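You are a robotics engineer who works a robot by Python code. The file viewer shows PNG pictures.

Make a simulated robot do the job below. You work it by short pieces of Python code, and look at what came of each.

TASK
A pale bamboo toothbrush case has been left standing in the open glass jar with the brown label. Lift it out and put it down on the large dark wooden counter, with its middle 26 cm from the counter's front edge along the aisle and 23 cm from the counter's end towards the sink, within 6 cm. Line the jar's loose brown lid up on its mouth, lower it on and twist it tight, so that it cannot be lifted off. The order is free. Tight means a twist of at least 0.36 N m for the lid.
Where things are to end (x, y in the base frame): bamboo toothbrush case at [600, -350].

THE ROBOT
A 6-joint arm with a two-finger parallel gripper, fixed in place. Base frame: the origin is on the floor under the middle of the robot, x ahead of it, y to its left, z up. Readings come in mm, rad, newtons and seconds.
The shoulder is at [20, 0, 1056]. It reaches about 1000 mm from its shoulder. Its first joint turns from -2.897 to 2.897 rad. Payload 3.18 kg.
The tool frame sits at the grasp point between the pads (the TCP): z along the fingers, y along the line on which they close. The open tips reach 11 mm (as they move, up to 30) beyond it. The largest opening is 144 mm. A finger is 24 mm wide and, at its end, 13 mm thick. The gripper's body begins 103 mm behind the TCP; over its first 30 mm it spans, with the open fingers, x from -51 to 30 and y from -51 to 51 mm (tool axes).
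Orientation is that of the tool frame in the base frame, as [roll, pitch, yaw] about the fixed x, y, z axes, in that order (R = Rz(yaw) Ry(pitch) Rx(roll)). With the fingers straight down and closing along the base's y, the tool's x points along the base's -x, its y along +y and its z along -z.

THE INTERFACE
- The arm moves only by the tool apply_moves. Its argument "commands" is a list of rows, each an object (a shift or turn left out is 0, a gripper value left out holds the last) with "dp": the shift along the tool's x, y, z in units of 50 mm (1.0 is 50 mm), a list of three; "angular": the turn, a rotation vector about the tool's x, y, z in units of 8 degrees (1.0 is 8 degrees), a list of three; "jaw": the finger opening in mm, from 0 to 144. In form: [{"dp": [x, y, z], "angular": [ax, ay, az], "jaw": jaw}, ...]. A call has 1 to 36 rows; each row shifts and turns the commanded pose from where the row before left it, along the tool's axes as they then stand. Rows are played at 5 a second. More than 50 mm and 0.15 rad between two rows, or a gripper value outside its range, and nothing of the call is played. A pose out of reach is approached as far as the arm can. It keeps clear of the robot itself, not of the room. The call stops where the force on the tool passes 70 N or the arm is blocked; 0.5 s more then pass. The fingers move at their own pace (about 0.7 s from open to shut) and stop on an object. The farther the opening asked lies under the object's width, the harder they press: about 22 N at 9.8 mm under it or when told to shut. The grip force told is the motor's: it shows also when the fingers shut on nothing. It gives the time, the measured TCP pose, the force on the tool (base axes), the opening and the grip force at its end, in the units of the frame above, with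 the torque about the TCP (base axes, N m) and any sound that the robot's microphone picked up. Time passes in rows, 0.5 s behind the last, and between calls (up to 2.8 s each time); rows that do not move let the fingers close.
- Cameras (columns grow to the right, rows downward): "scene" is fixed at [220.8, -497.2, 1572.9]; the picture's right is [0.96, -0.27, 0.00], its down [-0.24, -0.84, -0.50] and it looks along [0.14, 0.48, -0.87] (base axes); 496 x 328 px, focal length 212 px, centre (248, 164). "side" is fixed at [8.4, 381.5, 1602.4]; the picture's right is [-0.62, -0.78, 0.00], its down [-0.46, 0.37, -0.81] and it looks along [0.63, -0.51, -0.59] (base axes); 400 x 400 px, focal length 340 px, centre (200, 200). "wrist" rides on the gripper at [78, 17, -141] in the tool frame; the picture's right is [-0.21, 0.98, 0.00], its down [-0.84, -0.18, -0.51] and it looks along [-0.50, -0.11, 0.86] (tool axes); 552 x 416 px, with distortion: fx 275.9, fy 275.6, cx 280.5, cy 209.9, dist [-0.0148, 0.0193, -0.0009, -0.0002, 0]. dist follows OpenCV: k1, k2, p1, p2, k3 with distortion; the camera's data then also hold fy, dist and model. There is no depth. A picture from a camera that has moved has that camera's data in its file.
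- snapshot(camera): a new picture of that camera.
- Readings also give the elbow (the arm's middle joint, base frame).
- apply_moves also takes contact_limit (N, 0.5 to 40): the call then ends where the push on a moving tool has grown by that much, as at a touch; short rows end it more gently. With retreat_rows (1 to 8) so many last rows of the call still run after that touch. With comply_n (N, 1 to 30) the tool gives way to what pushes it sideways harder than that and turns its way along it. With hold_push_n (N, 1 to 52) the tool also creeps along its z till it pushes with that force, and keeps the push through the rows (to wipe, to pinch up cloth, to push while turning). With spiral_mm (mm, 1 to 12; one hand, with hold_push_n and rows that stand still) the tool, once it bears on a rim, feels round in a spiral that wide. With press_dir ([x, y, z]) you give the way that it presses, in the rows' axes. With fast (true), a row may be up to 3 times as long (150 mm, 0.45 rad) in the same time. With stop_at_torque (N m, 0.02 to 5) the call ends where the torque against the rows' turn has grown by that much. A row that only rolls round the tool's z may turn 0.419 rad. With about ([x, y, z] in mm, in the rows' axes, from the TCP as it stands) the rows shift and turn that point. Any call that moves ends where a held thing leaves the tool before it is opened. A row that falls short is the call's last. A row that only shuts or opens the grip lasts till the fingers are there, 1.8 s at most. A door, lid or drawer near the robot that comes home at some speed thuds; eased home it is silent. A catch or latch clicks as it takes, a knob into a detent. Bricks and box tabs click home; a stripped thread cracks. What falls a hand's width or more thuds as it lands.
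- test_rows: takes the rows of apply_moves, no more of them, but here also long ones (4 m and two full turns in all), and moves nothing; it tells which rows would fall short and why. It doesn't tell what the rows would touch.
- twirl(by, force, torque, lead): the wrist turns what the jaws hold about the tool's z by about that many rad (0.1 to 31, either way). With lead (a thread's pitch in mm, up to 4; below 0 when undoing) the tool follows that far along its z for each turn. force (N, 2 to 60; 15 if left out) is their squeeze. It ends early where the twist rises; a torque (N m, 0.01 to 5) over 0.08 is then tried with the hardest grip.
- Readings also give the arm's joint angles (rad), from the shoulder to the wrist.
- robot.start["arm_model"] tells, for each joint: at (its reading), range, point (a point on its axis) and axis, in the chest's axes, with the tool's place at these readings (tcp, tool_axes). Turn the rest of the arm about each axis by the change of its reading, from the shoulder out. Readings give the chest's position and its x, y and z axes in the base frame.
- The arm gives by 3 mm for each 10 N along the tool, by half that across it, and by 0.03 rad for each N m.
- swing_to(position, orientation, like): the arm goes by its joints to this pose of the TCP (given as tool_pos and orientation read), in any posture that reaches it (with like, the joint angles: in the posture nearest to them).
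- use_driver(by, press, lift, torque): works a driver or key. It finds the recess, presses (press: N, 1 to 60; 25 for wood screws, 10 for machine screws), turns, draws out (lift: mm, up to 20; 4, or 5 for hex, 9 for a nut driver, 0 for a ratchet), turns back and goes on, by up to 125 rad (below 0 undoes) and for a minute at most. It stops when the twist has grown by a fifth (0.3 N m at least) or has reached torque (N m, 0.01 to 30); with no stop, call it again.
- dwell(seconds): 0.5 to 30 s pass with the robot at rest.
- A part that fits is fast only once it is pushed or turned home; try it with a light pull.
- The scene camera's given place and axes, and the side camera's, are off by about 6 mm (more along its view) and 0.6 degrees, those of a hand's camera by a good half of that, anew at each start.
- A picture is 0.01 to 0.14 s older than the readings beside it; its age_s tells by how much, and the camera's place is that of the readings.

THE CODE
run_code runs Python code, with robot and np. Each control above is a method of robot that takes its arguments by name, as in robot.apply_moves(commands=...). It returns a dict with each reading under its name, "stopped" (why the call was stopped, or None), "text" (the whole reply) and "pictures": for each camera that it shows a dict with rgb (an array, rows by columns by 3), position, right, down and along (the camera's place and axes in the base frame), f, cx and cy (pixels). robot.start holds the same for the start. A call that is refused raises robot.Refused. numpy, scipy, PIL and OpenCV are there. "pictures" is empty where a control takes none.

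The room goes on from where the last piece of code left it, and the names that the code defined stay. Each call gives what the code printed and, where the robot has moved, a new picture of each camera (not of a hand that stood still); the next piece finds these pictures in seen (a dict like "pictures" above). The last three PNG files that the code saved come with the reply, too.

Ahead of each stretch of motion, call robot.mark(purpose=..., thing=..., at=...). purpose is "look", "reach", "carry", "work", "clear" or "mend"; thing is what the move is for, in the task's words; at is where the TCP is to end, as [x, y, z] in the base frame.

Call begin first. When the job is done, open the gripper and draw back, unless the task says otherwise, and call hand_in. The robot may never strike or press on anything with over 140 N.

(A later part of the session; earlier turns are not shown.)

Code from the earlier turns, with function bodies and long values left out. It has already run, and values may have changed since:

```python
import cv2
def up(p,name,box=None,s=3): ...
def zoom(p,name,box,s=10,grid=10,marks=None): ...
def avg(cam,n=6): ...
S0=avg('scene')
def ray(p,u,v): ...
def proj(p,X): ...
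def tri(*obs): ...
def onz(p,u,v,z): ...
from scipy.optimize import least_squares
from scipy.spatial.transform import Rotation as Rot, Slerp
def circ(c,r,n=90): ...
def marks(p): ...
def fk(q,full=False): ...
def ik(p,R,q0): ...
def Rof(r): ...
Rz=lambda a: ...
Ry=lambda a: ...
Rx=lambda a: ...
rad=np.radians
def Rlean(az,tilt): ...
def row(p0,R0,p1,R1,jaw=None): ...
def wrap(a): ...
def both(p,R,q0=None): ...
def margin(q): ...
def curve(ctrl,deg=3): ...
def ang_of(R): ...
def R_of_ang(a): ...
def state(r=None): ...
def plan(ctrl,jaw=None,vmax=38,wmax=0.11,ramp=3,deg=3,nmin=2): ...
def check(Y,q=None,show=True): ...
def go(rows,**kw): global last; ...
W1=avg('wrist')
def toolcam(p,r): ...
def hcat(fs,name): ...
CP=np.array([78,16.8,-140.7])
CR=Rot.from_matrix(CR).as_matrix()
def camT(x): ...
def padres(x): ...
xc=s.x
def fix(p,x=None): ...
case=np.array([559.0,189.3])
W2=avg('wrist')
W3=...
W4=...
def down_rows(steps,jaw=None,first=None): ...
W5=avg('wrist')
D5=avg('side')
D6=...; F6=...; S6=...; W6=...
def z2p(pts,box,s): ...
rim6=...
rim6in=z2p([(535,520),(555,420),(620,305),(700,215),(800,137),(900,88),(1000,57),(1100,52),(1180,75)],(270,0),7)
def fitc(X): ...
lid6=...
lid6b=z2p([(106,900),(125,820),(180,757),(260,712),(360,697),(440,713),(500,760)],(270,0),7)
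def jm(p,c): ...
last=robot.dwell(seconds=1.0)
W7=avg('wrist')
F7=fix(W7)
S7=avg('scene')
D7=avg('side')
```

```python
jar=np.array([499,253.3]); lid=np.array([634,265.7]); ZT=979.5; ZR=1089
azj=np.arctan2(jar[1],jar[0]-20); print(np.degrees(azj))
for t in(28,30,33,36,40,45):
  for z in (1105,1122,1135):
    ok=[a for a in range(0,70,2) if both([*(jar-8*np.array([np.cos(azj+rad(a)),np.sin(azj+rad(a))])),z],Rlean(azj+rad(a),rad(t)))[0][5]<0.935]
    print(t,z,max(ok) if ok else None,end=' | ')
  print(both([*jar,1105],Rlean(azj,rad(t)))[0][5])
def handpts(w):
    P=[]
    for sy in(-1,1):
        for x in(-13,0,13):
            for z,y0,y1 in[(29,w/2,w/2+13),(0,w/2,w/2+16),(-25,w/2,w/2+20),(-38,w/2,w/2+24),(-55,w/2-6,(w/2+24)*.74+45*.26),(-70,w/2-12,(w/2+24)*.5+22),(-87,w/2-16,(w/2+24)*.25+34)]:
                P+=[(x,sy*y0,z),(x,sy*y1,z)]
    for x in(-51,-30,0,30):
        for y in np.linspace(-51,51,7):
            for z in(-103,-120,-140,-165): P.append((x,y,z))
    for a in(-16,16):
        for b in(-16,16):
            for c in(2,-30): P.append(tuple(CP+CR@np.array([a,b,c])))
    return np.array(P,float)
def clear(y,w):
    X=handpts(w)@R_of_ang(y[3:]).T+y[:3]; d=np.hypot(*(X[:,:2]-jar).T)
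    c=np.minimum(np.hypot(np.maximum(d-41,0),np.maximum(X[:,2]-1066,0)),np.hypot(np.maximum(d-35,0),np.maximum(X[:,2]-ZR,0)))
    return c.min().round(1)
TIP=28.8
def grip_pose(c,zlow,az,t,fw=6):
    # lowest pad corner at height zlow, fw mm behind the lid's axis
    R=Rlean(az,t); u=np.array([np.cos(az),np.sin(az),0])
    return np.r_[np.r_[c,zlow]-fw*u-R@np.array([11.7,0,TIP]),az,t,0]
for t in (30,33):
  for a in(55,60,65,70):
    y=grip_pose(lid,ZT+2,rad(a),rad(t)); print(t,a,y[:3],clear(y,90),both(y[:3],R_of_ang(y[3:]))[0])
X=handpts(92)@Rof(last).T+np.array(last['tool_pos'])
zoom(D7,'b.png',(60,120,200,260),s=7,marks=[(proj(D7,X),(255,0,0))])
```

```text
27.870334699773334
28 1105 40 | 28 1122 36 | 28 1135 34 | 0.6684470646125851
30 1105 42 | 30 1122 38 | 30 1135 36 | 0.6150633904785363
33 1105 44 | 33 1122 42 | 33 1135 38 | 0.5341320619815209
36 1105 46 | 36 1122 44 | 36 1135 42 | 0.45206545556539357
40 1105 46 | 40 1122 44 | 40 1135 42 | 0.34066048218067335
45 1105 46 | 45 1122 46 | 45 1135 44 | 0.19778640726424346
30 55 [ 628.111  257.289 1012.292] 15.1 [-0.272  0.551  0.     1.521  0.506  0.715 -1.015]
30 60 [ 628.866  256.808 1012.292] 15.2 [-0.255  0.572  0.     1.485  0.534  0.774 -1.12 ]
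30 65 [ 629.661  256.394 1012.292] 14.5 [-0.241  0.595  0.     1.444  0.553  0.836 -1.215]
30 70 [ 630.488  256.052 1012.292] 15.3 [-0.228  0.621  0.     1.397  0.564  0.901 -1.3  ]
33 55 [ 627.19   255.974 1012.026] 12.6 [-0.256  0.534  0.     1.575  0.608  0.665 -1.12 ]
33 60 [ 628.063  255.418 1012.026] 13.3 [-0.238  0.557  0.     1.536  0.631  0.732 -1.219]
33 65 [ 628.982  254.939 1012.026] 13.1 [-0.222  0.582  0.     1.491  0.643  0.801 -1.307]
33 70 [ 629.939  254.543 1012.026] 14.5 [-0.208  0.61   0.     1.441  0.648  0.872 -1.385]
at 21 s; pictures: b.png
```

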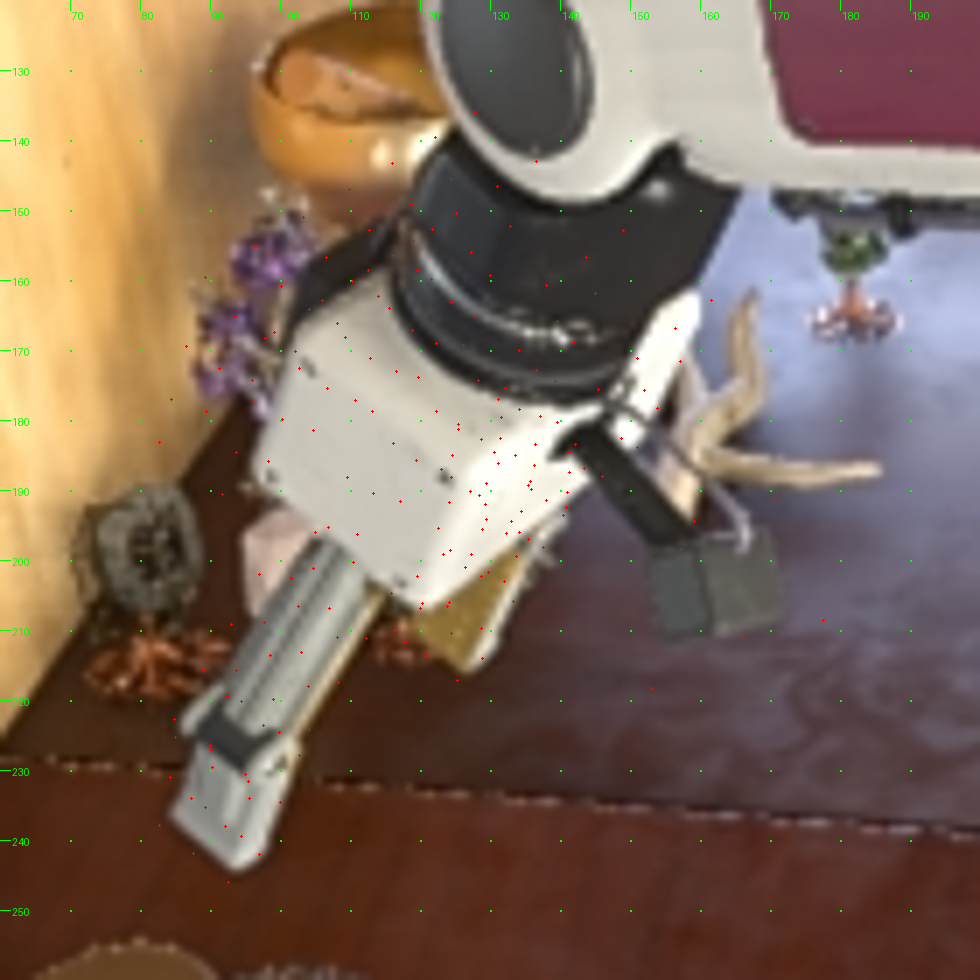

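```python
TL=rad(30); AL=rad(64)
G=grip_pose(lid,ZT+2,AL,TL); e=G.copy(); e[2]+=30
s=state()
rows,Y=plan([s,[615,228,1150,rad(48),rad(31),0],np.r_[e[:2],1100,AL,TL,0],e],jaw=92,vmax=30,ramp=2.5)
check(Y); print([float(clear(y,92)) for y in Y]); t=robot.test_rows(commands=rows); print(t['text'])
```

```text
[ 554.  184. 1159.] [23.3 27.7  0.4] [-0.31  0.17  1.64  0.07  0.85 -0.14] m 0.11 
[ 557.  186. 1159.] [24.8 27.9  0.4] [-0.3   0.18  1.63  0.09  0.85 -0.17] m 0.11 
[ 567.  193. 1156.] [28.6 28.4  0.3] [-0.29  0.21  1.6   0.14  0.85 -0.27] m 0.11 
[ 580.  204. 1152.] [34.7 29.   0.2] [-0.28  0.26  1.55  0.21  0.86 -0.43] m 0.10 
[ 593.  215. 1144.] [40.8 29.5  0.2] [-0.27  0.31  1.51  0.28  0.88 -0.58] m 0.08 
[ 605.  226. 1134.] [46.9 29.9  0.1] [-0.26  0.36  1.46  0.35  0.9  -0.72] m 0.06 
[ 615.  237. 1119.] [53.1 30.1  0. ] [-0.25  0.42  1.41  0.41  0.93 -0.86] m 0.03 
[ 624.  248. 1096.] [59.1 30.1  0. ] [-0.24  0.49  1.38  0.46  0.94 -0.99] m 0.02 
[ 628.  255. 1068.] [62.9 30.1  0. ] [-0.24  0.54  1.37  0.49  0.93 -1.09] m 0.03 
[ 629.  256. 1049.] [63.9 30.   0. ] [-0.24  0.56  1.39  0.51  0.9  -1.13] m 0.06 
[ 629.  256. 1042.] [64. 30.  0.] [-0.24  0.56  1.4   0.52  0.89 -1.15] m 0.07 
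[38.8, 38.3, 36.7, 34.4, 33.1, 33.9, 34.5, 30.5, 19.3, 16.7, 14.0]
every row is in reach
at 21 s; pictures: scene, wrist, side
```

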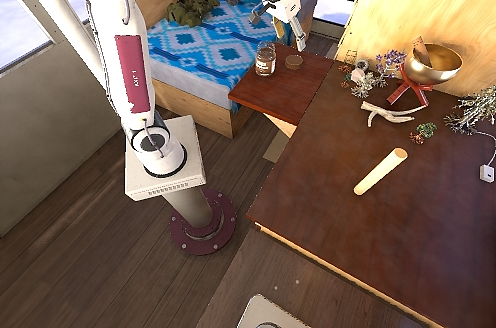

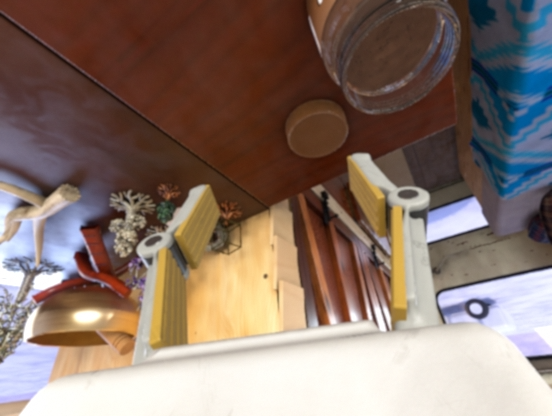

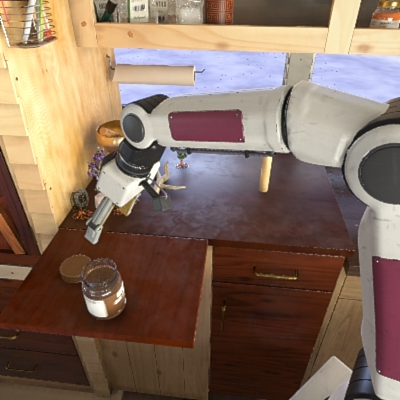

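```python
AL=rad(58)
G=grip_pose(lid,ZT+2,AL,TL); e=G.copy(); e[2]+=30
rows,Y=plan([s,[615,228,1148,rad(45),rad(31),0],np.r_[e[:2],1100,AL,TL,0],e],jaw=92,vmax=30,ramp=2.5)
print([float(clear(y,92)) for y in Y])
robot.mark(purpose='reach',thing='brown lid',at=e[:3].round(0).tolist())
r=go(rows); print(e,state())
W8=avg('wrist'); F8=fix(W8); S8=avg('scene'); D8=avg('side'); L8=last
zoom(W8,'c.png',(170,70,400,250),s=6,grid=10,marks=[(proj(F8,circ([*lid,999],36.8)),(255,0,255)),(proj(F8,circ([*lid,ZT],37.1)),(0,255,255))])
zoom(D8,'b.png',(40,190,180,330),s=7)
```

```text
[38.8, 38.2, 36.4, 34.3, 34.0, 36.7, 35.1, 29.6, 20.6, 17.6, 15.5]
clock: 23.2
tool_pos: [628.4, 255.3, 1040.4]
orientation: [-3.138, 0.525, -2.131]
wrist_force: [-0.5, -0.9, 0.4]
ft_torque: [0.06, 0.0, 0.01]
width: 92.0
gripper_force: 0.1
joint angles: [-0.262, 0.538, 0.0, 1.456, 0.485, 0.81, -1.026]
elbow: [248.9, 56.4, 1373.2]
joints allow a turn about the tool's z of: [4.014, -1.92]
chest position: [0.6, -0.7, 1055.8]
chest axes: [[1.0, 0.0, 0.0], [0.0, 1.0, 0.0], [0.0, 0.0, 1.0]]
[ 628.559  256.993 1042.292    1.012    0.524    0.   ] [ 628.4    255.3   1040.4      1.011    0.525   -0.004]
at 23 s; pictures: scene, wrist, side, c.png, b.png
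```

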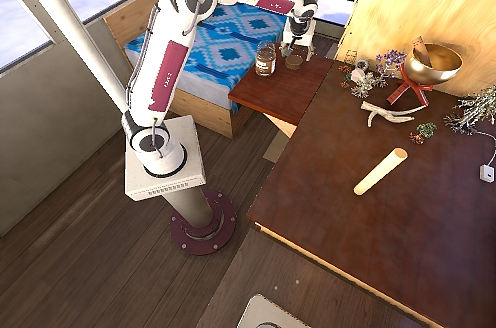

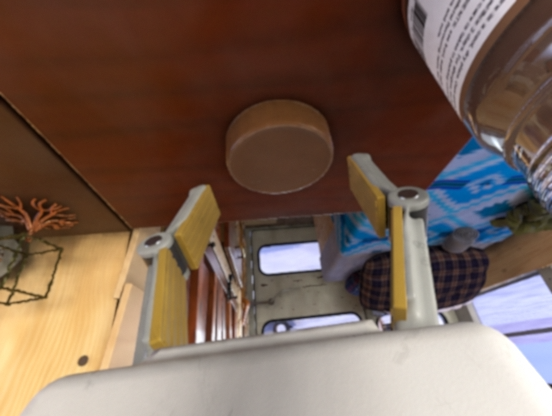

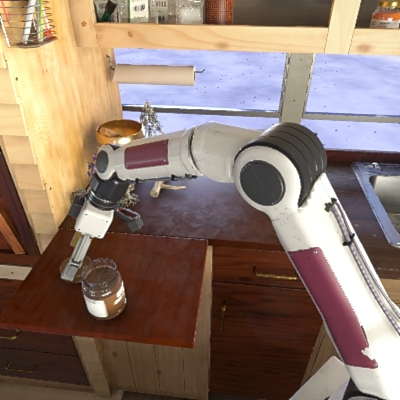

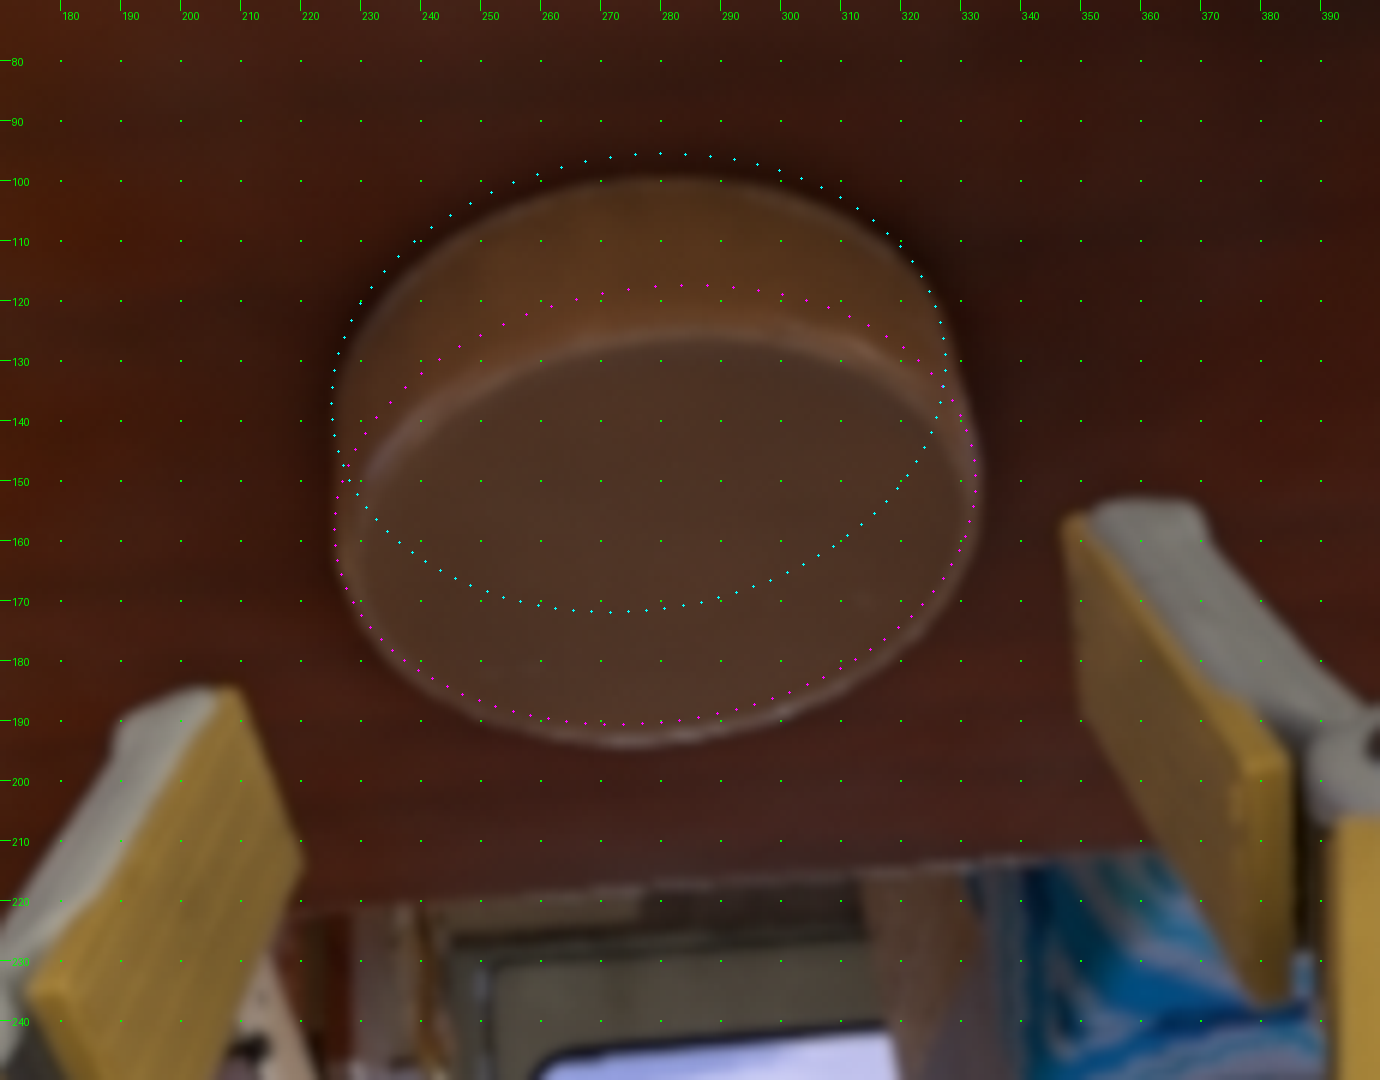

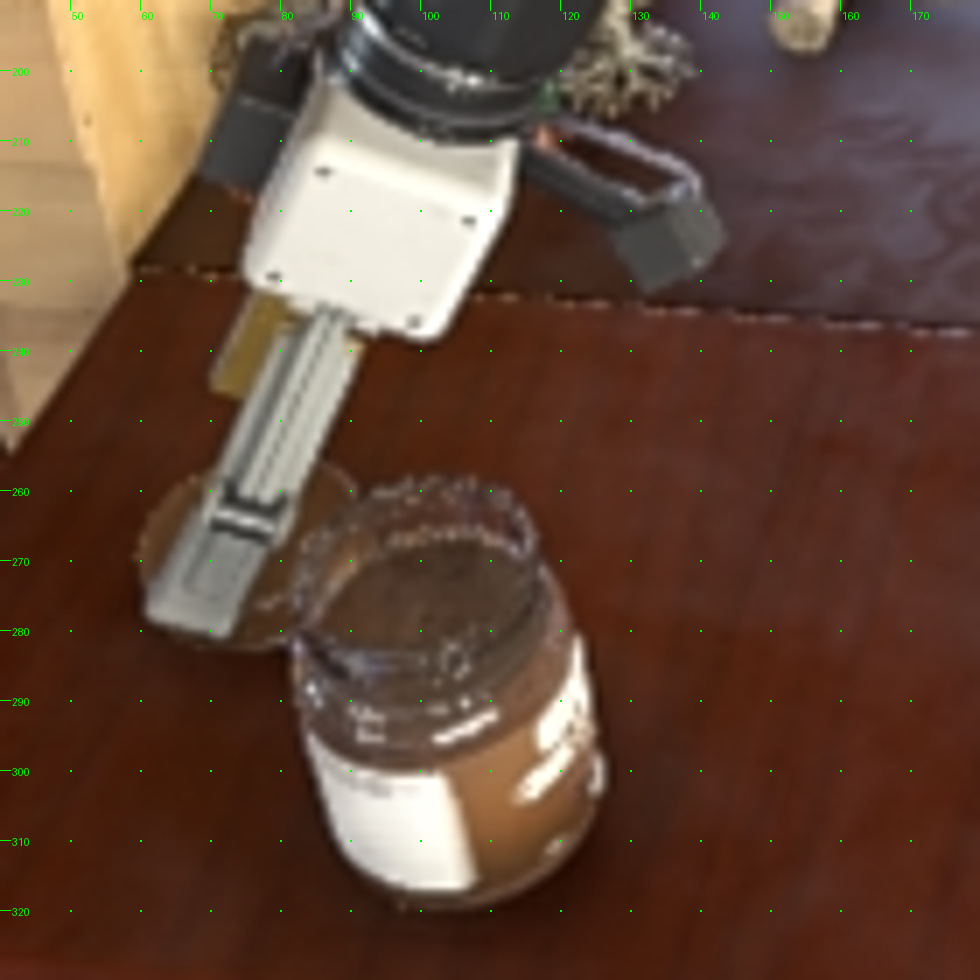

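```python
sift=cv2.SIFT_create(contrastThreshold=0.015)
def feats(p):
    g=cv2.cvtColor(np.asarray(p['rgb']).astype(np.uint8),cv2.COLOR_RGB2GRAY)
    m=np.full(g.shape,255,np.uint8); cv2.fillPoly(m,[np.array([(10,416),(40,372),(145,345),(370,312),(490,315),(552,375),(552,416)])],0)
    k,d=sift.detectAndCompute(g,m); return np.array([a.pt for a in k])+0.25,d
VW={'1':W1,'2':W2,'3':W3,'4':W4,'5':W5,'6':W6,'8':W8}
FE={k:feats(v) for k,v in VW.items()}
def rays(p,uv):
    K=np.array([[p['f'],0,p['cx']],[0,p['fy'],p['cy']],[0,0,1.]])
    xy=cv2.undistortPoints(np.array(uv,float).reshape(-1,1,2),K,np.array(p['dist'],float))[:,0]
    d=xy[:,:1]*p['right']+xy[:,1:]*p['down']+p['along']; return d/np.linalg.norm(d,axis=1)[:,None]
def epi(pa,ua,pb,ub):
    da,db=rays(pa,ua),rays(pb,ub); b=pb['position']-pa['position']; b/=np.linalg.norm(b)
    na,nb=np.cross(b,da),np.cross(b,db)
    return 276*np.sum(na*db,1)/np.sqrt((na**2).sum(1)+(nb**2).sum(1))
import itertools
def matches():
    M={}
    for a,b in itertools.combinations(VW,2):
        mm=[m for m,n in cv2.BFMatcher().knnMatch(FE[a][1],FE[b][1],k=2) if m.distance<0.72*n.distance]
        if not mm: continue
        ua=FE[a][0][[m.queryIdx for m in mm]]; ub=FE[b][0][[m.trainIdx for m in mm]]
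        e=epi(fix(VW[a]),ua,fix(VW[b]),ub); ok=(np.abs(e)<3)&(np.linalg.norm(ua-ub,axis=1)>3)
        if ok.sum()>=4: M[a,b]=(ua[ok],ub[ok]); print(a,b,ok.sum(),e[ok].mean().round(2),e[ok].std().round(2),end=' | ')
    print(); return M
M=matches()
lid8=z2p([(335,540),(355,622),(410,682),(500,727),(630,750),(760,728),(860,686),(935,622),(975,548),(984,480)],(170,70),6)
lid8b=z2p([(336,385),(365,305),(425,245),(520,198),(660,175),(780,186),(870,222),(925,275)],(170,70),6)
lid6s=lid6[:7]
lid2=z2p([(800,270),(785,318),(745,362),(690,392)],(150,0),4); lid2b=z2p([(680,136),(730,138),(770,165)],(150,0),4)
lid1=z2p([(873,665),(850,720),(790,768),(715,802)],(220,10),7); lid1b=z2p([(700,496),(760,497),(820,520)],(220,10),7)
rim2=z2p([(236,420),(252,475),(300,522),(360,542),(590,510),(640,465),(668,410)],(150,0),4); rim2in=z2p([(290,345),(355,312),(430,289),(520,284),(590,302),(630,335)],(150,0),4)
rim1=z2p([(222,950),(250,995),(310,1025),(365,1030),(600,990),(665,945),(700,875)],(220,10),7); rim1in=z2p([(290,862),(352,830),(450,805),(543,797),(620,810)],(220,10),7)
def onzs(p,uv,z):
    d=rays(p,uv); o=p['position']; return o+d*((z-o[2])/d[:,2])[:,None]
def cres(p,uv,c,z,r):
    X=onzs(p,uv,z); v=X[:,:2]-c; Q=np.c_[c+r*v/np.linalg.norm(v,axis=1)[:,None],np.full(len(v),z)]
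    tg=np.c_[-v[:,1],v[:,0],0*v[:,0]]*0.01; a=proj(p,Q); t=proj(p,Q+tg)-a; t/=np.linalg.norm(t,axis=1)[:,None]
    return (uv-a)[:,0]*t[:,1]-(uv-a)[:,1]*t[:,0]
def nudge(p,d):
    q=dict(p); R=Rot.from_rotvec(d[3:]).as_matrix(); q['position']=p['position']+d[:3]
    for k in('right','down','along'): q[k]=R@p[k]
    return q
keys=list(VW)
def ba(x):
    V={k:nudge(fix(VW[k],x[:6]),x[22+6*i:28+6*i]) for i,k in enumerate(keys)}
    lc=x[10:12]; zb,zt,rl=x[12:15]; j0=x[15:17]; j1=x[17:19]; zr,ro,ri=x[19:22]
    o=[padres(x[:10])[:-6]/1.8,x[:3]/3,x[3:6]/0.006,[(x[8]-11)/1.5],[(zb-979.5)/2.5]]
    for (a,b),(ua,ub) in M.items(): o.append(epi(V[a],ua,V[b],ub)/0.5)
    for k,uv in(('8',lid8),('6',lid6s),('2',lid2),('1',lid1)): o.append(cres(V[k],uv,lc,zt-0.6,rl-0.3)/0.5)
    for k,uv in(('8',lid8b),('6',lid6b),('2',lid2b),('1',lid1b)): o.append(cres(V[k],uv,lc,zb,rl)/0.5)
    for k,uv,c,r_ in(('2',rim2,j0,ro),('1',rim1,j0,ro),('6',rim6[:-2],j1,ro),('2',rim2in,j0,ri),('1',rim1in,j0,ri),('6',rim6in,j1,ri)): o.append(cres(V[k],uv,c,zr,r_)/0.8)
    o.append((x[22:].reshape(-1,6)/np.array([.4]*3+[.001]*3)).ravel())
    return np.concatenate(o)
x0=np.r_[xc,lid,979.5,1000,37,case,jar,1089,35,31.5,np.zeros(6*len(keys))]
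s=least_squares(ba,x0,loss='soft_l1',x_scale='jac'); xb=s.x; sd=np.sqrt(np.diag(np.linalg.inv(s.jac.T@s.jac)))
for n,i,j in(('cam',0,6),('pad',6,10),('lid',10,15),('jar0',15,17),('jar1',17,19),('rim',19,22)): print(n,xb[i:j],sd[i:j])
print(xb[22:].reshape(-1,6)); print(np.median(np.abs(s.fun)))
```

```text
1 2 177 0.07 0.87 | 1 3 137 -0.03 0.41 | 1 6 60 0.2 0.45 | 1 8 16 -0.39 0.7 | 2 3 133 0.31 0.39 | 2 6 49 0.33 0.36 | 2 8 18 -0.49 0.63 | 3 6 63 -0.2 0.36 | 3 8 11 -0.44 0.29 | 4 5 40 0.17 0.85 | 6 8 17 -0.46 0.8 | 
cam [-1.04   0.782 -0.784 -0.     0.007  0.003] [0.516 0.624 1.265 0.002 0.003 0.003]
pad [11.463 57.562 10.978 27.686] [0.305 0.823 1.253 1.509]
lid [ 631.535  262.336  985.928 1006.27    36.546] [0.964 0.786 1.394 1.394 0.293]
jar0 [558.182 188.61 ] [2.369 0.783]
jar1 [497.494 251.633] [1.17 1.3 ]
rim [1093.393   34.442   31.729] [1.886 0.442 0.508]
[[ 0.115 -0.009 -1.119  0.    -0.002  0.   ]
 [-0.152  0.223  0.557  0.     0.001  0.002]
 [-0.149  0.031  0.066 -0.     0.001  0.   ]
 [ 0.033  0.036  0.095 -0.     0.    -0.   ]
 [-0.033 -0.036 -0.095  0.    -0.     0.   ]
 [ 0.666  0.058  0.364 -0.    -0.    -0.   ]
 [-0.19  -0.375 -0.663  0.    -0.    -0.002]]
0.26717572749117885
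at 23 s; pictures: none, as the robot has not moved
```

```python
xc=xb[:10].copy()
V={k:nudge(fix(VW[k],xb[:6]),xb[22+6*i:28+6*i]) for i,k in enumerate(keys)}
print('corner',tri((V['6'],269.3,208.7),(V['8'],132,229)))
print('outer corner',tri((V['6'],456.5,123.8),(V['1'],443,85.5),(V['2'],479.5,48.5)))
# seam between table and counter: compare its place from several views for trial heights
seam={'1':[(0,22.5),(200,118)],'6':[(170,137),(260,201)],'8':[(1,93),(120,217)],'3':[(153,2),(234,66)]}
for z in (978,982,986,990):
    print(z,[(k,[round(float((onz(V[k],*p,z)[:2]@[1,-1])/2**.5),1) for p in ps]) for k,ps in seam.items()])
c5=np.array([600.3,-350.])
zoom(W5,'a.png',(235,35,300,90),s=14,grid=5,marks=[(proj(V['5'],circ([*c5,z],13.3,40)),col) for z,col in((979,(255,0,0)),(986,(0,255,255)))])
zoom(W5,'b.png',(260,225,330,280),s=14,grid=5,marks=[(proj(V['5'],circ([*c5,z],13.7,40)),col) for z,col in((1190,(255,0,0)),)])
print(tri((V['1'],302.6,239.6),(V['2'],287.5,264.7)))
```

```text
corner (array([824.6, 241.8, 980.9]), [0.2, 0.2])
outer corner (array([603.7, 447.7, 987.3]), [1.1, 1.2, 2.2])
978 [('1', [418.0, 409.5]), ('6', [415.8, 413.1]), ('8', [414.2, 415.0]), ('3', [415.0, 414.5])]
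982 [('1', [413.6, 405.2]), ('6', [412.6, 409.9]), ('8', [410.5, 411.3]), ('3', [412.3, 411.9])]
986 [('1', [409.2, 401.0]), ('6', [409.4, 406.7]), ('8', [406.9, 407.6]), ('3', [409.7, 409.2])]
990 [('1', [404.8, 396.7]), ('6', [406.1, 403.5]), ('8', [403.2, 404.0]), ('3', [407.0, 406.6])]
(array([ 539.2,  183.5, 1195.6]), [0.5, 0.5])
at 23 s; pictures: a.png, b.png
```

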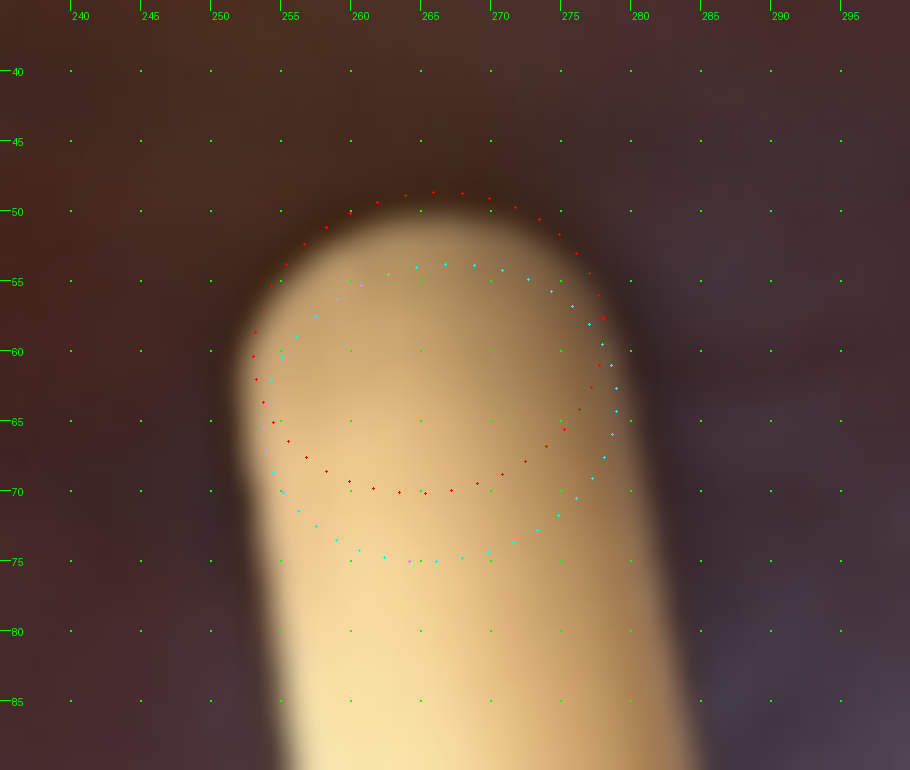

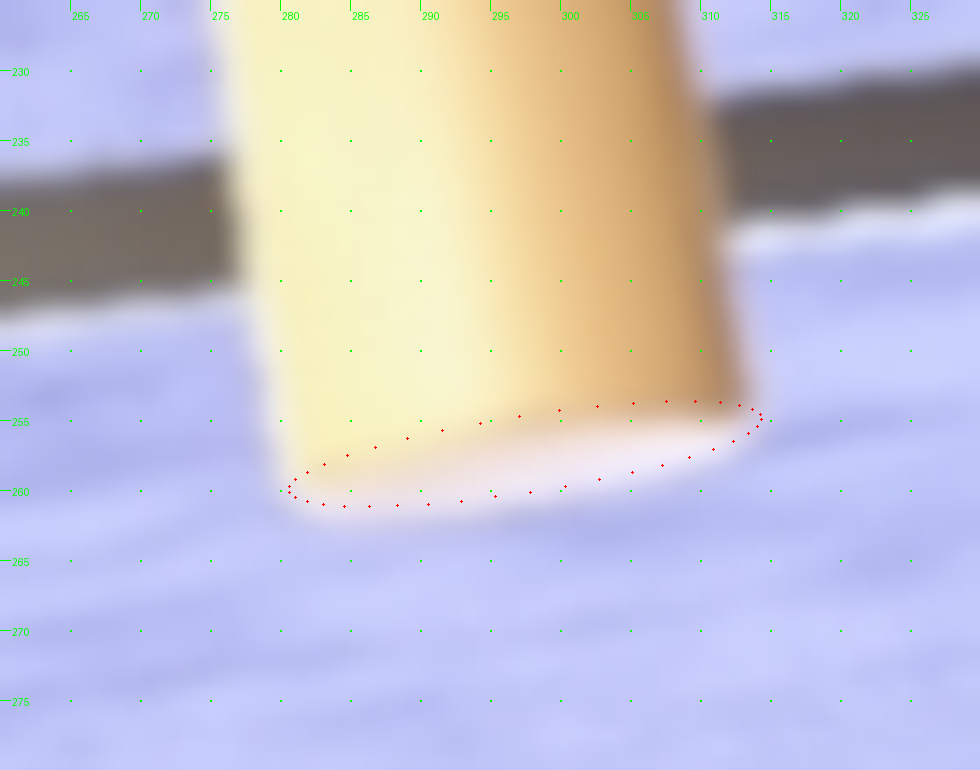

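```python
lid=np.array([632.6,263.8]); ZT=983.5; ZR=1092; jar=np.array([498.,252.5]); TIP=28.0
G=grip_pose(lid,986.5,AL,TL,fw=7); s=state(); print(G)
rows,Y=plan([s,np.r_[G[:2],1028,G[3:]],G],jaw=88,vmax=5,ramp=2)
robot.mark(purpose='reach',thing='brown lid',at=G[:3].round(0).tolist())
r=go(rows,contact_limit=3); print(state())
W9=avg('wrist'); F9=fix(W9); D9=avg('side'); L9=last
zoom(W9,'c.png',(170,90,400,270),s=6,grid=10,marks=[(proj(F9,circ([*lid,ZT+20],36.5)),(255,0,255)),(proj(F9,circ([*lid,ZT],36.8)),(0,255,255))])
```

```text
[ 626.841  254.584 1016.599    1.012    0.524    0.   ]
clock: 25.1
tool_pos: [627.3, 256.1, 1018.1]
orientation: [-3.138, 0.525, -2.131]
wrist_force: [0.1, 0.3, -0.2]
ft_torque: [-0.03, -0.02, 0.02]
width: 88.1
gripper_force: 0.0
joint angles: [-0.26, 0.553, 0.0, 1.499, 0.515, 0.756, -1.068]
elbow: [252.3, 64.1, 1374.7]
joints allow a turn about the tool's z of: [4.014, -1.92]
chest position: [0.6, -0.7, 1055.8]
chest axes: [[1.0, 0.0, 0.0], [0.0, 1.0, 0.0], [0.0, 0.0, 1.0]]
[ 627.3    256.1   1018.1      1.011    0.525   -0.004]
at 25 s; pictures: scene, wrist, side, c.png
```

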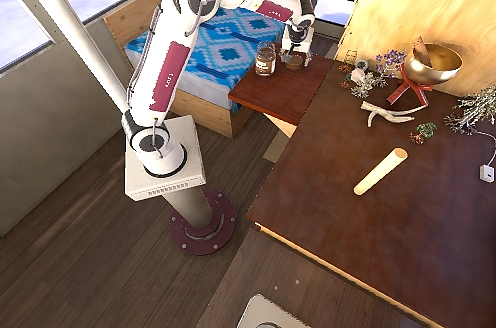

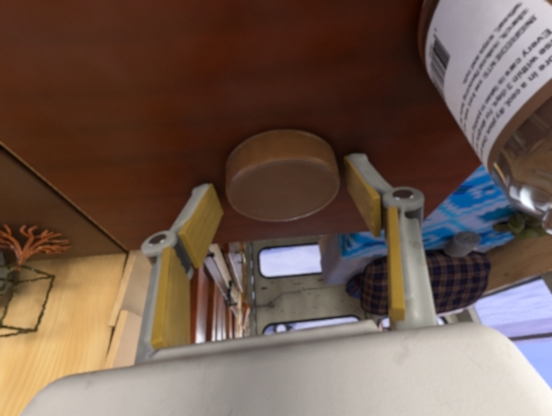

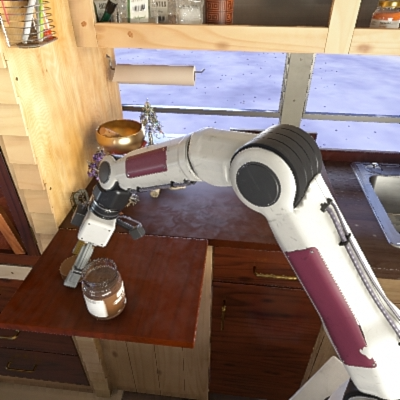

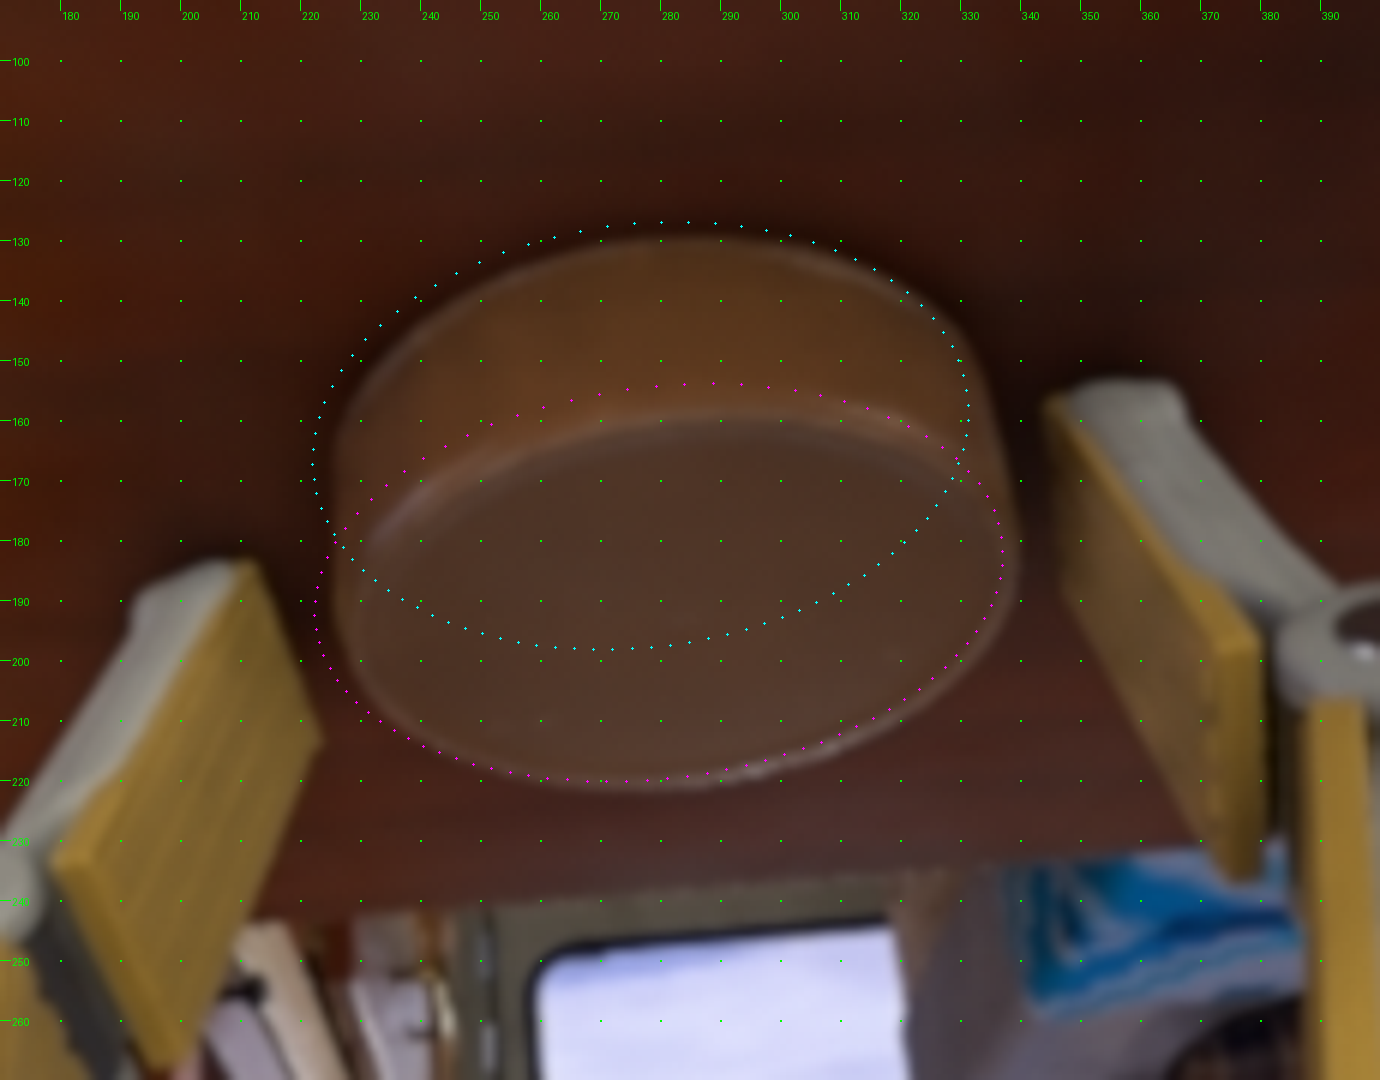

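```python
uL=np.array([np.cos(AL),np.sin(AL),0]); vL=np.array([-np.sin(AL),np.cos(AL),0]); R=Rof(last)
d=-2*uL+0.7*vL+[0,0,-2.2]
robot.mark(purpose='reach',thing='brown lid',at=(state()[:3]+d).round(0).tolist())
r=go([{'dp':(R.T@d/50).tolist(),'jaw':80},{'jaw':58},{},{}]); print(state())
W10=avg('wrist'); F10=fix(W10); D10=avg('side'); L10=last
zoom(W10,'c.png',(170,90,400,270),s=6,grid=10,marks=[(proj(F10,circ([*lid,ZT+20],36.5)),(255,0,255)),(proj(F10,circ([*lid,ZT],36.8)),(0,255,255))])
```

```text
clock: 26.3
tool_pos: [626.0, 253.7, 1017.9]
orientation: [-3.14, 0.526, -2.132]
wrist_force: [0.2, 1.5, 4.9]
mean force: [-0.03, 1.19, 3.93]
ft_torque: [0.06, 0.01, 0.0]
width: 71.8
gripper_force: 21.3
joint angles: [-0.258, 0.548, 0.0, 1.508, 0.522, 0.752, -1.077]
elbow: [248.7, 60.3, 1370.5]
joints allow a turn about the tool's z of: [4.014, -1.92]
chest position: [0.5, -0.7, 1055.8]
chest axes: [[1.0, 0.0, 0.0001], [0.0, 1.0, 0.0], [-0.0001, 0.0, 1.0]]
[ 626.     253.7   1017.9      1.01     0.526   -0.002]
at 26 s; pictures: scene, wrist, side, c.png
```

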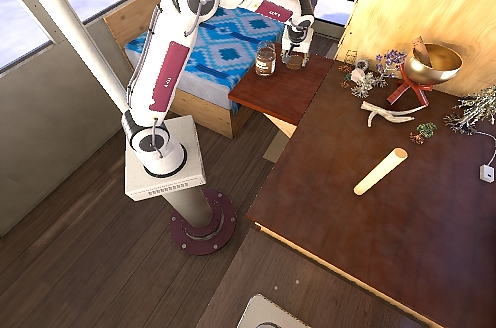

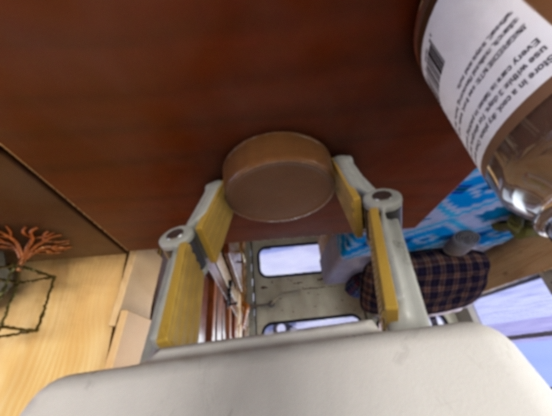

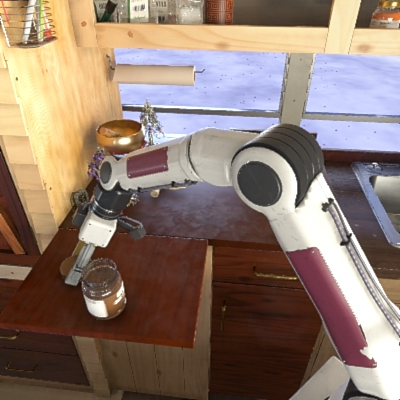

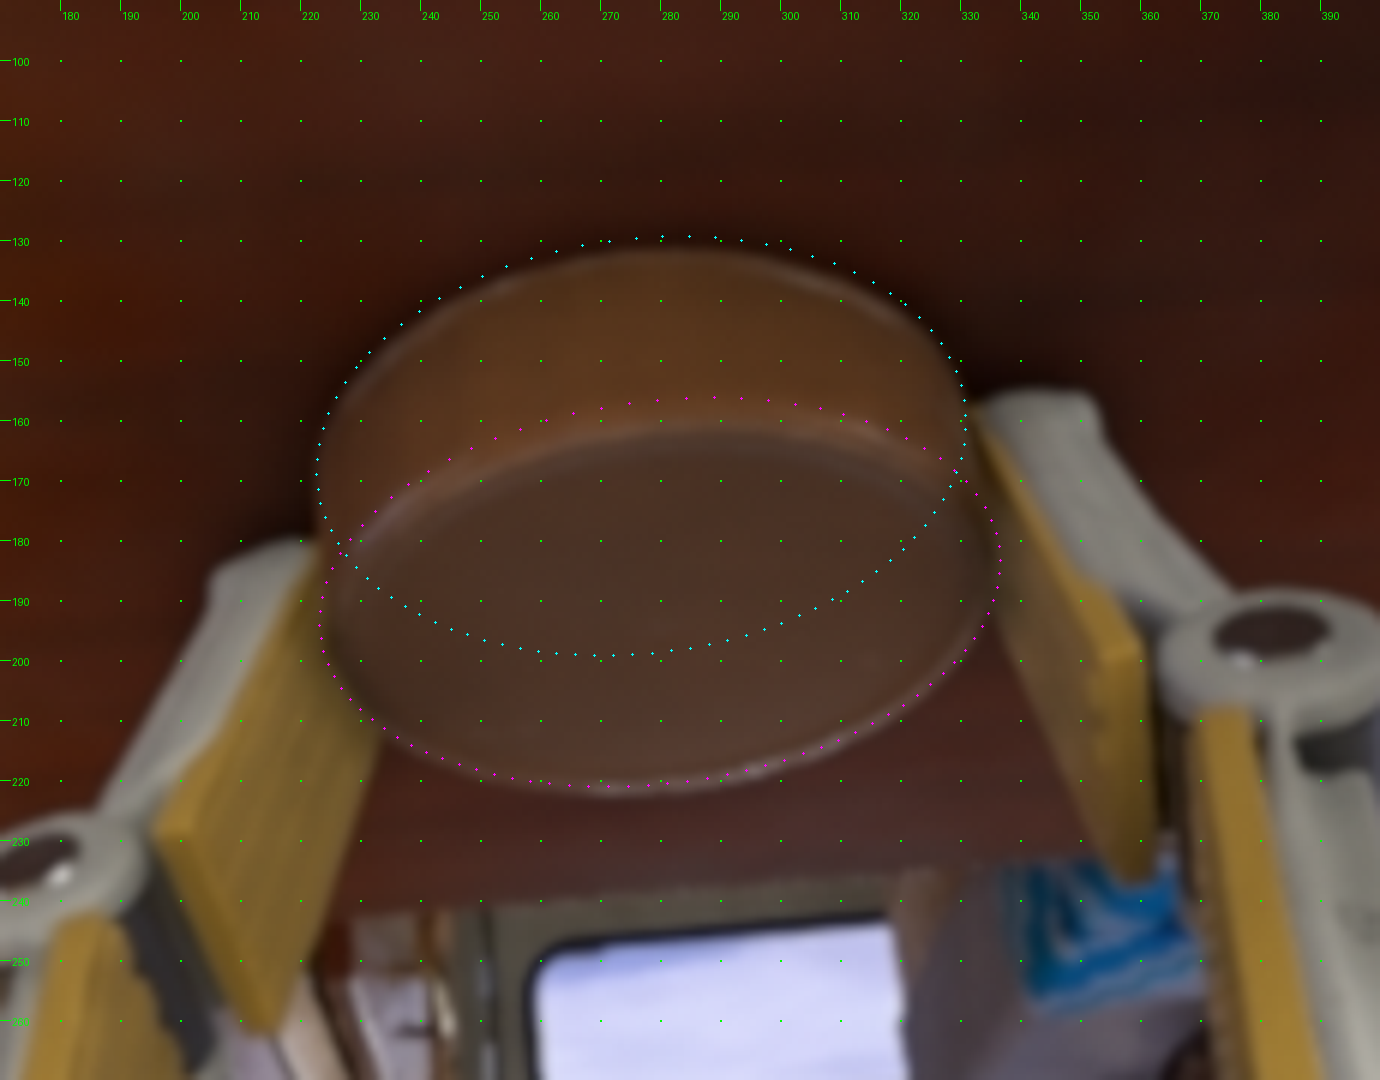

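```python
VW['9']=W9; FE['9']=feats(W9); keys=list(VW); M=matches(); M.pop(('8','9'),None)
lid9=z2p([(333,600),(350,690),(400,745),(490,780),(620,796),(760,778),(870,740),(955,685),(1008,610),(1020,545)],(170,90),6)
lid9b=z2p([(334,450),(370,372),(440,310),(540,260),(680,235),(800,245),(890,277),(960,335)],(170,90),6)
lid10=z2p([(340,695),(400,750),(490,783),(620,797),(760,779),(870,740),(950,680),(990,620)],(170,90),6)
lid10b=z2p([(317,465),(355,385),(430,320),(530,271),(670,247),(790,258),(880,292),(945,350)],(170,90),6)
def ba(x):
    V={k:nudge(fix(VW[k],x[:6]),x[22+6*i:28+6*i]) for i,k in enumerate(keys)}
    lc=x[10:12]; zb,zt,rl=x[12:15]; j0=x[15:17]; j1=x[17:19]; zr,ro,ri=x[19:22]
    o=[padres(x[:10])[:-6]/1.8,x[:3]/3,x[3:6]/0.006,[(x[8]-11)/1.5],[(rl-36.4)/0.4]]
    for (a,b),(ua,ub) in M.items(): o.append(epi(V[a],ua,V[b],ub)/0.5)
    for k,uv in(('9',lid9),('8',lid8),('6',lid6s),('2',lid2),('1',lid1)): o.append(cres(V[k],uv,lc,zt-0.6,rl-0.3)/0.5)
    for k,uv in(('9',lid9b),('8',lid8b),('6',lid6b),('2',lid2b),('1',lid1b)): o.append(cres(V[k],uv,lc,zb,rl)/0.5)
    for k,uv,c,r_ in(('2',rim2,j0,ro),('1',rim1,j0,ro),('6',rim6[:-2],j1,ro),('2',rim2in,j0,ri),('1',rim1in,j0,ri),('6',rim6in,j1,ri)): o.append(cres(V[k],uv,c,zr,r_)/0.8)
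    o.append((x[22:].reshape(-1,6)/np.array([.5]*3+[.0015]*3)).ravel())
    return np.concatenate(o)
s=least_squares(ba,np.r_[xb[:22],np.zeros(6*len(keys))],loss='soft_l1',x_scale='jac'); xb=s.x; sd=np.sqrt(np.diag(np.linalg.inv(s.jac.T@s.jac)))
for n,i,j in(('cam',0,6),('pad',6,10),('lid',10,15),('jar0',15,17),('jar1',17,19),('rim',19,22)): print(n,xb[i:j],sd[i:j])
xc=xb[:10].copy(); F10=fix(W10); RL=xb[14]; HL=xb[13]-xb[12]
s=least_squares(lambda c:np.r_[cres(F10,lid10,c[:2],c[2]+HL-.6,RL-.3),cres(F10,lid10b,c[:2],c[2],RL),(c[2]-xb[12])/2],xb[10:13]); print(s.x,s.fun.std())
lidT=F10['Rt'].T@(s.x-F10['pt']); upT=F10['Rt'].T@[0,0,1]
print('lid bottom centre in tool',lidT,'up',upT,'offset base',s.x-F10['pt'],(s.x-F10['pt'])@uL,F10['pt'],ang_of(F10['Rt']))
```

```text
1 2 175 0.06 0.78 | 1 3 137 -0.01 0.4 | 1 6 60 0.14 0.44 | 1 8 16 -0.2 0.7 | 1 9 10 0.01 1.13 | 2 3 133 0.27 0.39 | 2 6 49 0.36 0.33 | 2 8 18 -0.28 0.66 | 2 9 13 -0.34 0.7 | 3 6 63 -0.21 0.36 | 3 8 11 -0.58 0.26 | 3 9 10 -0.43 0.16 | 4 5 40 0.25 0.85 | 6 8 16 -0.15 0.35 | 6 9 14 -0.32 0.71 | 8 9 224 -0.35 1.03 | 
cam [-0.979  0.545 -0.986 -0.001  0.006  0.003] [0.497 0.66  1.197 0.003 0.002 0.003]
pad [11.446 57.565 10.74  27.379] [0.309 0.816 1.251 1.509]
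lid [ 630.255  262.084  987.463 1007.77    36.289] [0.945 0.785 1.249 1.204 0.224]
jar0 [555.837 188.159] [2.435 0.805]
jar1 [496.492 250.585] [1.152 1.359]
rim [1095.299   34.063   31.422] [1.911 0.454 0.505]
[631.038 262.082 987.009] 0.3065836404436197
lid bottom centre in tool [ 7.775  0.315 31.708] up [-0.502  0.001 -0.865] offset base [  4.594   7.967 -31.325] 9.191054557049545 [ 626.443  254.115 1018.335] [np.float64(1.0089280112108607), np.float64(0.525871734673492), np.float64(0.0012935030955689708)]
at 26 s; pictures: none, as the robot has not moved
```

```python
jar=xb[17:19].copy(); ZR=xb[19]; ZT=987
def pose_for(c,zb,az,t,pT=None,roll=0):
    pT=lidT if pT is None else pT
    R=R_of_ang([az,t,roll]); return np.r_[np.r_[c,zb]-R@pT,az,t,roll]
s=state(); AJ=rad(61); e=pose_for(jar,ZR+12,AJ,s[4],roll=s[5])
rows,Y=plan([s,np.r_[s[:2]+[2,0],1075,s[3],rad(31),0],[618,252,1165,rad(56),rad(39),0],[535,245,1160,rad(59),rad(33),0],e],vmax=28,ramp=2.5)
check(Y); print([float(clear(y,72)) for y in Y])
print([(round(float(np.hypot(*((y[:3]+R_of_ang(y[3:])@lidT)[:2]-jar)))),round(float((y[:3]+R_of_ang(y[3:])@lidT)[2]-ZR))) for y in Y])
t=robot.test_rows(commands=rows); print(t['text'])
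```

```text
[ 626.  254. 1018.] [57.8 30.1 -0.1] [-0.26  0.55  1.51  0.52  0.75 -1.08] m 0.21 
[ 626.  254. 1025.] [57.8 30.3 -0.1] [-0.26  0.54  1.5   0.52  0.76 -1.07] m 0.19 
[ 626.  254. 1042.] [57.8 30.7 -0.1] [-0.25  0.52  1.48  0.51  0.8  -1.05] m 0.16 
[ 625.  253. 1070.] [57.6 31.8 -0. ] [-0.25  0.49  1.45  0.51  0.84 -1.03] m 0.12 
[ 621.  253. 1098.] [57.4 33.2 -0. ] [-0.24  0.46  1.44  0.52  0.87 -1.02] m 0.09 
[ 613.  252. 1124.] [57.2 34.7 -0. ] [-0.24  0.41  1.45  0.53  0.89 -1.01] m 0.07 
[ 595.  250. 1145.] [57.3 35.6 -0. ] [-0.24  0.35  1.48  0.54  0.9  -1.01] m 0.06 
[ 569.  248. 1155.] [57.9 34.9 -0. ] [-0.25  0.29  1.54  0.52  0.91 -1.  ] m 0.05 
[ 542.  246. 1155.] [58.9 33.4 -0. ] [-0.26  0.23  1.61  0.5   0.92 -0.99] m 0.04 
[ 515.  244. 1148.] [60.  31.7 -0.1] [-0.28  0.18  1.68  0.48  0.91 -0.99] m 0.05 
[ 498.  243. 1142.] [60.7 30.5 -0.1] [-0.29  0.16  1.73  0.46  0.91 -0.99] m 0.05 
[ 492.  242. 1139.] [61.  30.1 -0.1] [-0.3   0.15  1.75  0.46  0.9  -0.99] m 0.06 
[20.3, 20.4, 22.6, 27.1, 34.6, 40.7, 38.2, 30.1, 28.2, 21.3, 14.6, 11.7]
[(135, -109), (135, -102), (135, -84), (134, -56), (131, -28), (123, -2), (105, 20), (79, 29), (51, 29), (23, 22), (6, 15), (0, 12)]
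every row is in reach
at 26 s; pictures: scene, wrist, side
```

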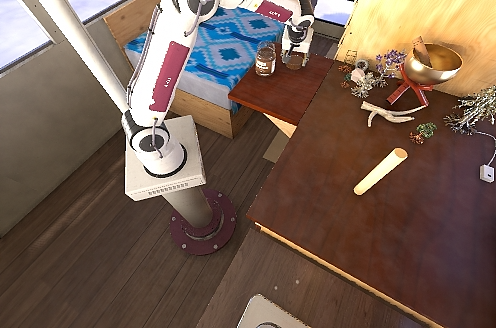

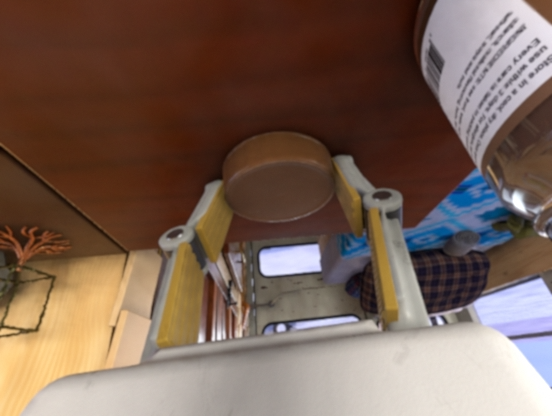

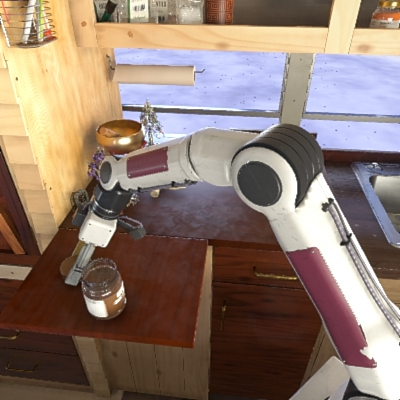

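```python
e[2]+=4
rows,Y=plan([s,np.r_[s[:2]+[2,0],1075,s[3],rad(31),0],[618,252,1165,rad(56),rad(39),0],[535,245,1160,rad(59),rad(33),0],e],vmax=28,ramp=2.5)
robot.mark(purpose='carry',thing='brown lid',at=e[:3].round(0).tolist())
r=go(rows+[{},{}]); print(e,state())
W11=avg('wrist'); F11=fix(W11); D11=avg('side'); S11=avg('scene'); L11=last
lb=F11['pt']+F11['Rt']@lidT; print(lb)
zoom(W11,'c.png',(180,20,380,240),s=6,grid=10,marks=[(proj(F11,circ(lb,RL)),(255,0,255)),(proj(F11,circ([*jar,ZR],34)),(0,255,255)),(np.r_[lid10,lid10b],(255,255,0))])
zoom(D11,'b.png',(50,220,150,330),s=9)
```

```text
clock: 29.0
tool_pos: [492.1, 242.5, 1140.7]
orientation: [3.142, 0.524, -2.072]
wrist_force: [0.2, 0.0, -0.3]
mean force: [0.0, -0.36, -0.49]
ft_torque: [0.0, -0.02, 0.01]
width: 71.8
gripper_force: 22.3
joint angles: [-0.3, 0.147, 0.0, 1.742, 0.456, 0.911, -0.99]
elbow: [113.5, 25.9, 1439.5]
joints allow a turn about the tool's z of: [4.014, -1.92]
chest position: [0.6, -0.7, 1055.8]
chest axes: [[1.0, 0.0, 0.0], [0.0, 1.0, 0.0], [0.0, 0.0, 1.0]]
[ 492.265  242.414 1142.626    1.065    0.526   -0.002] [ 492.1    242.5   1140.7      1.07     0.524   -0.   ]
[ 496.968  250.566 1109.63 ]
at 29 s; pictures: scene, wrist, side, c.png, b.png
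```

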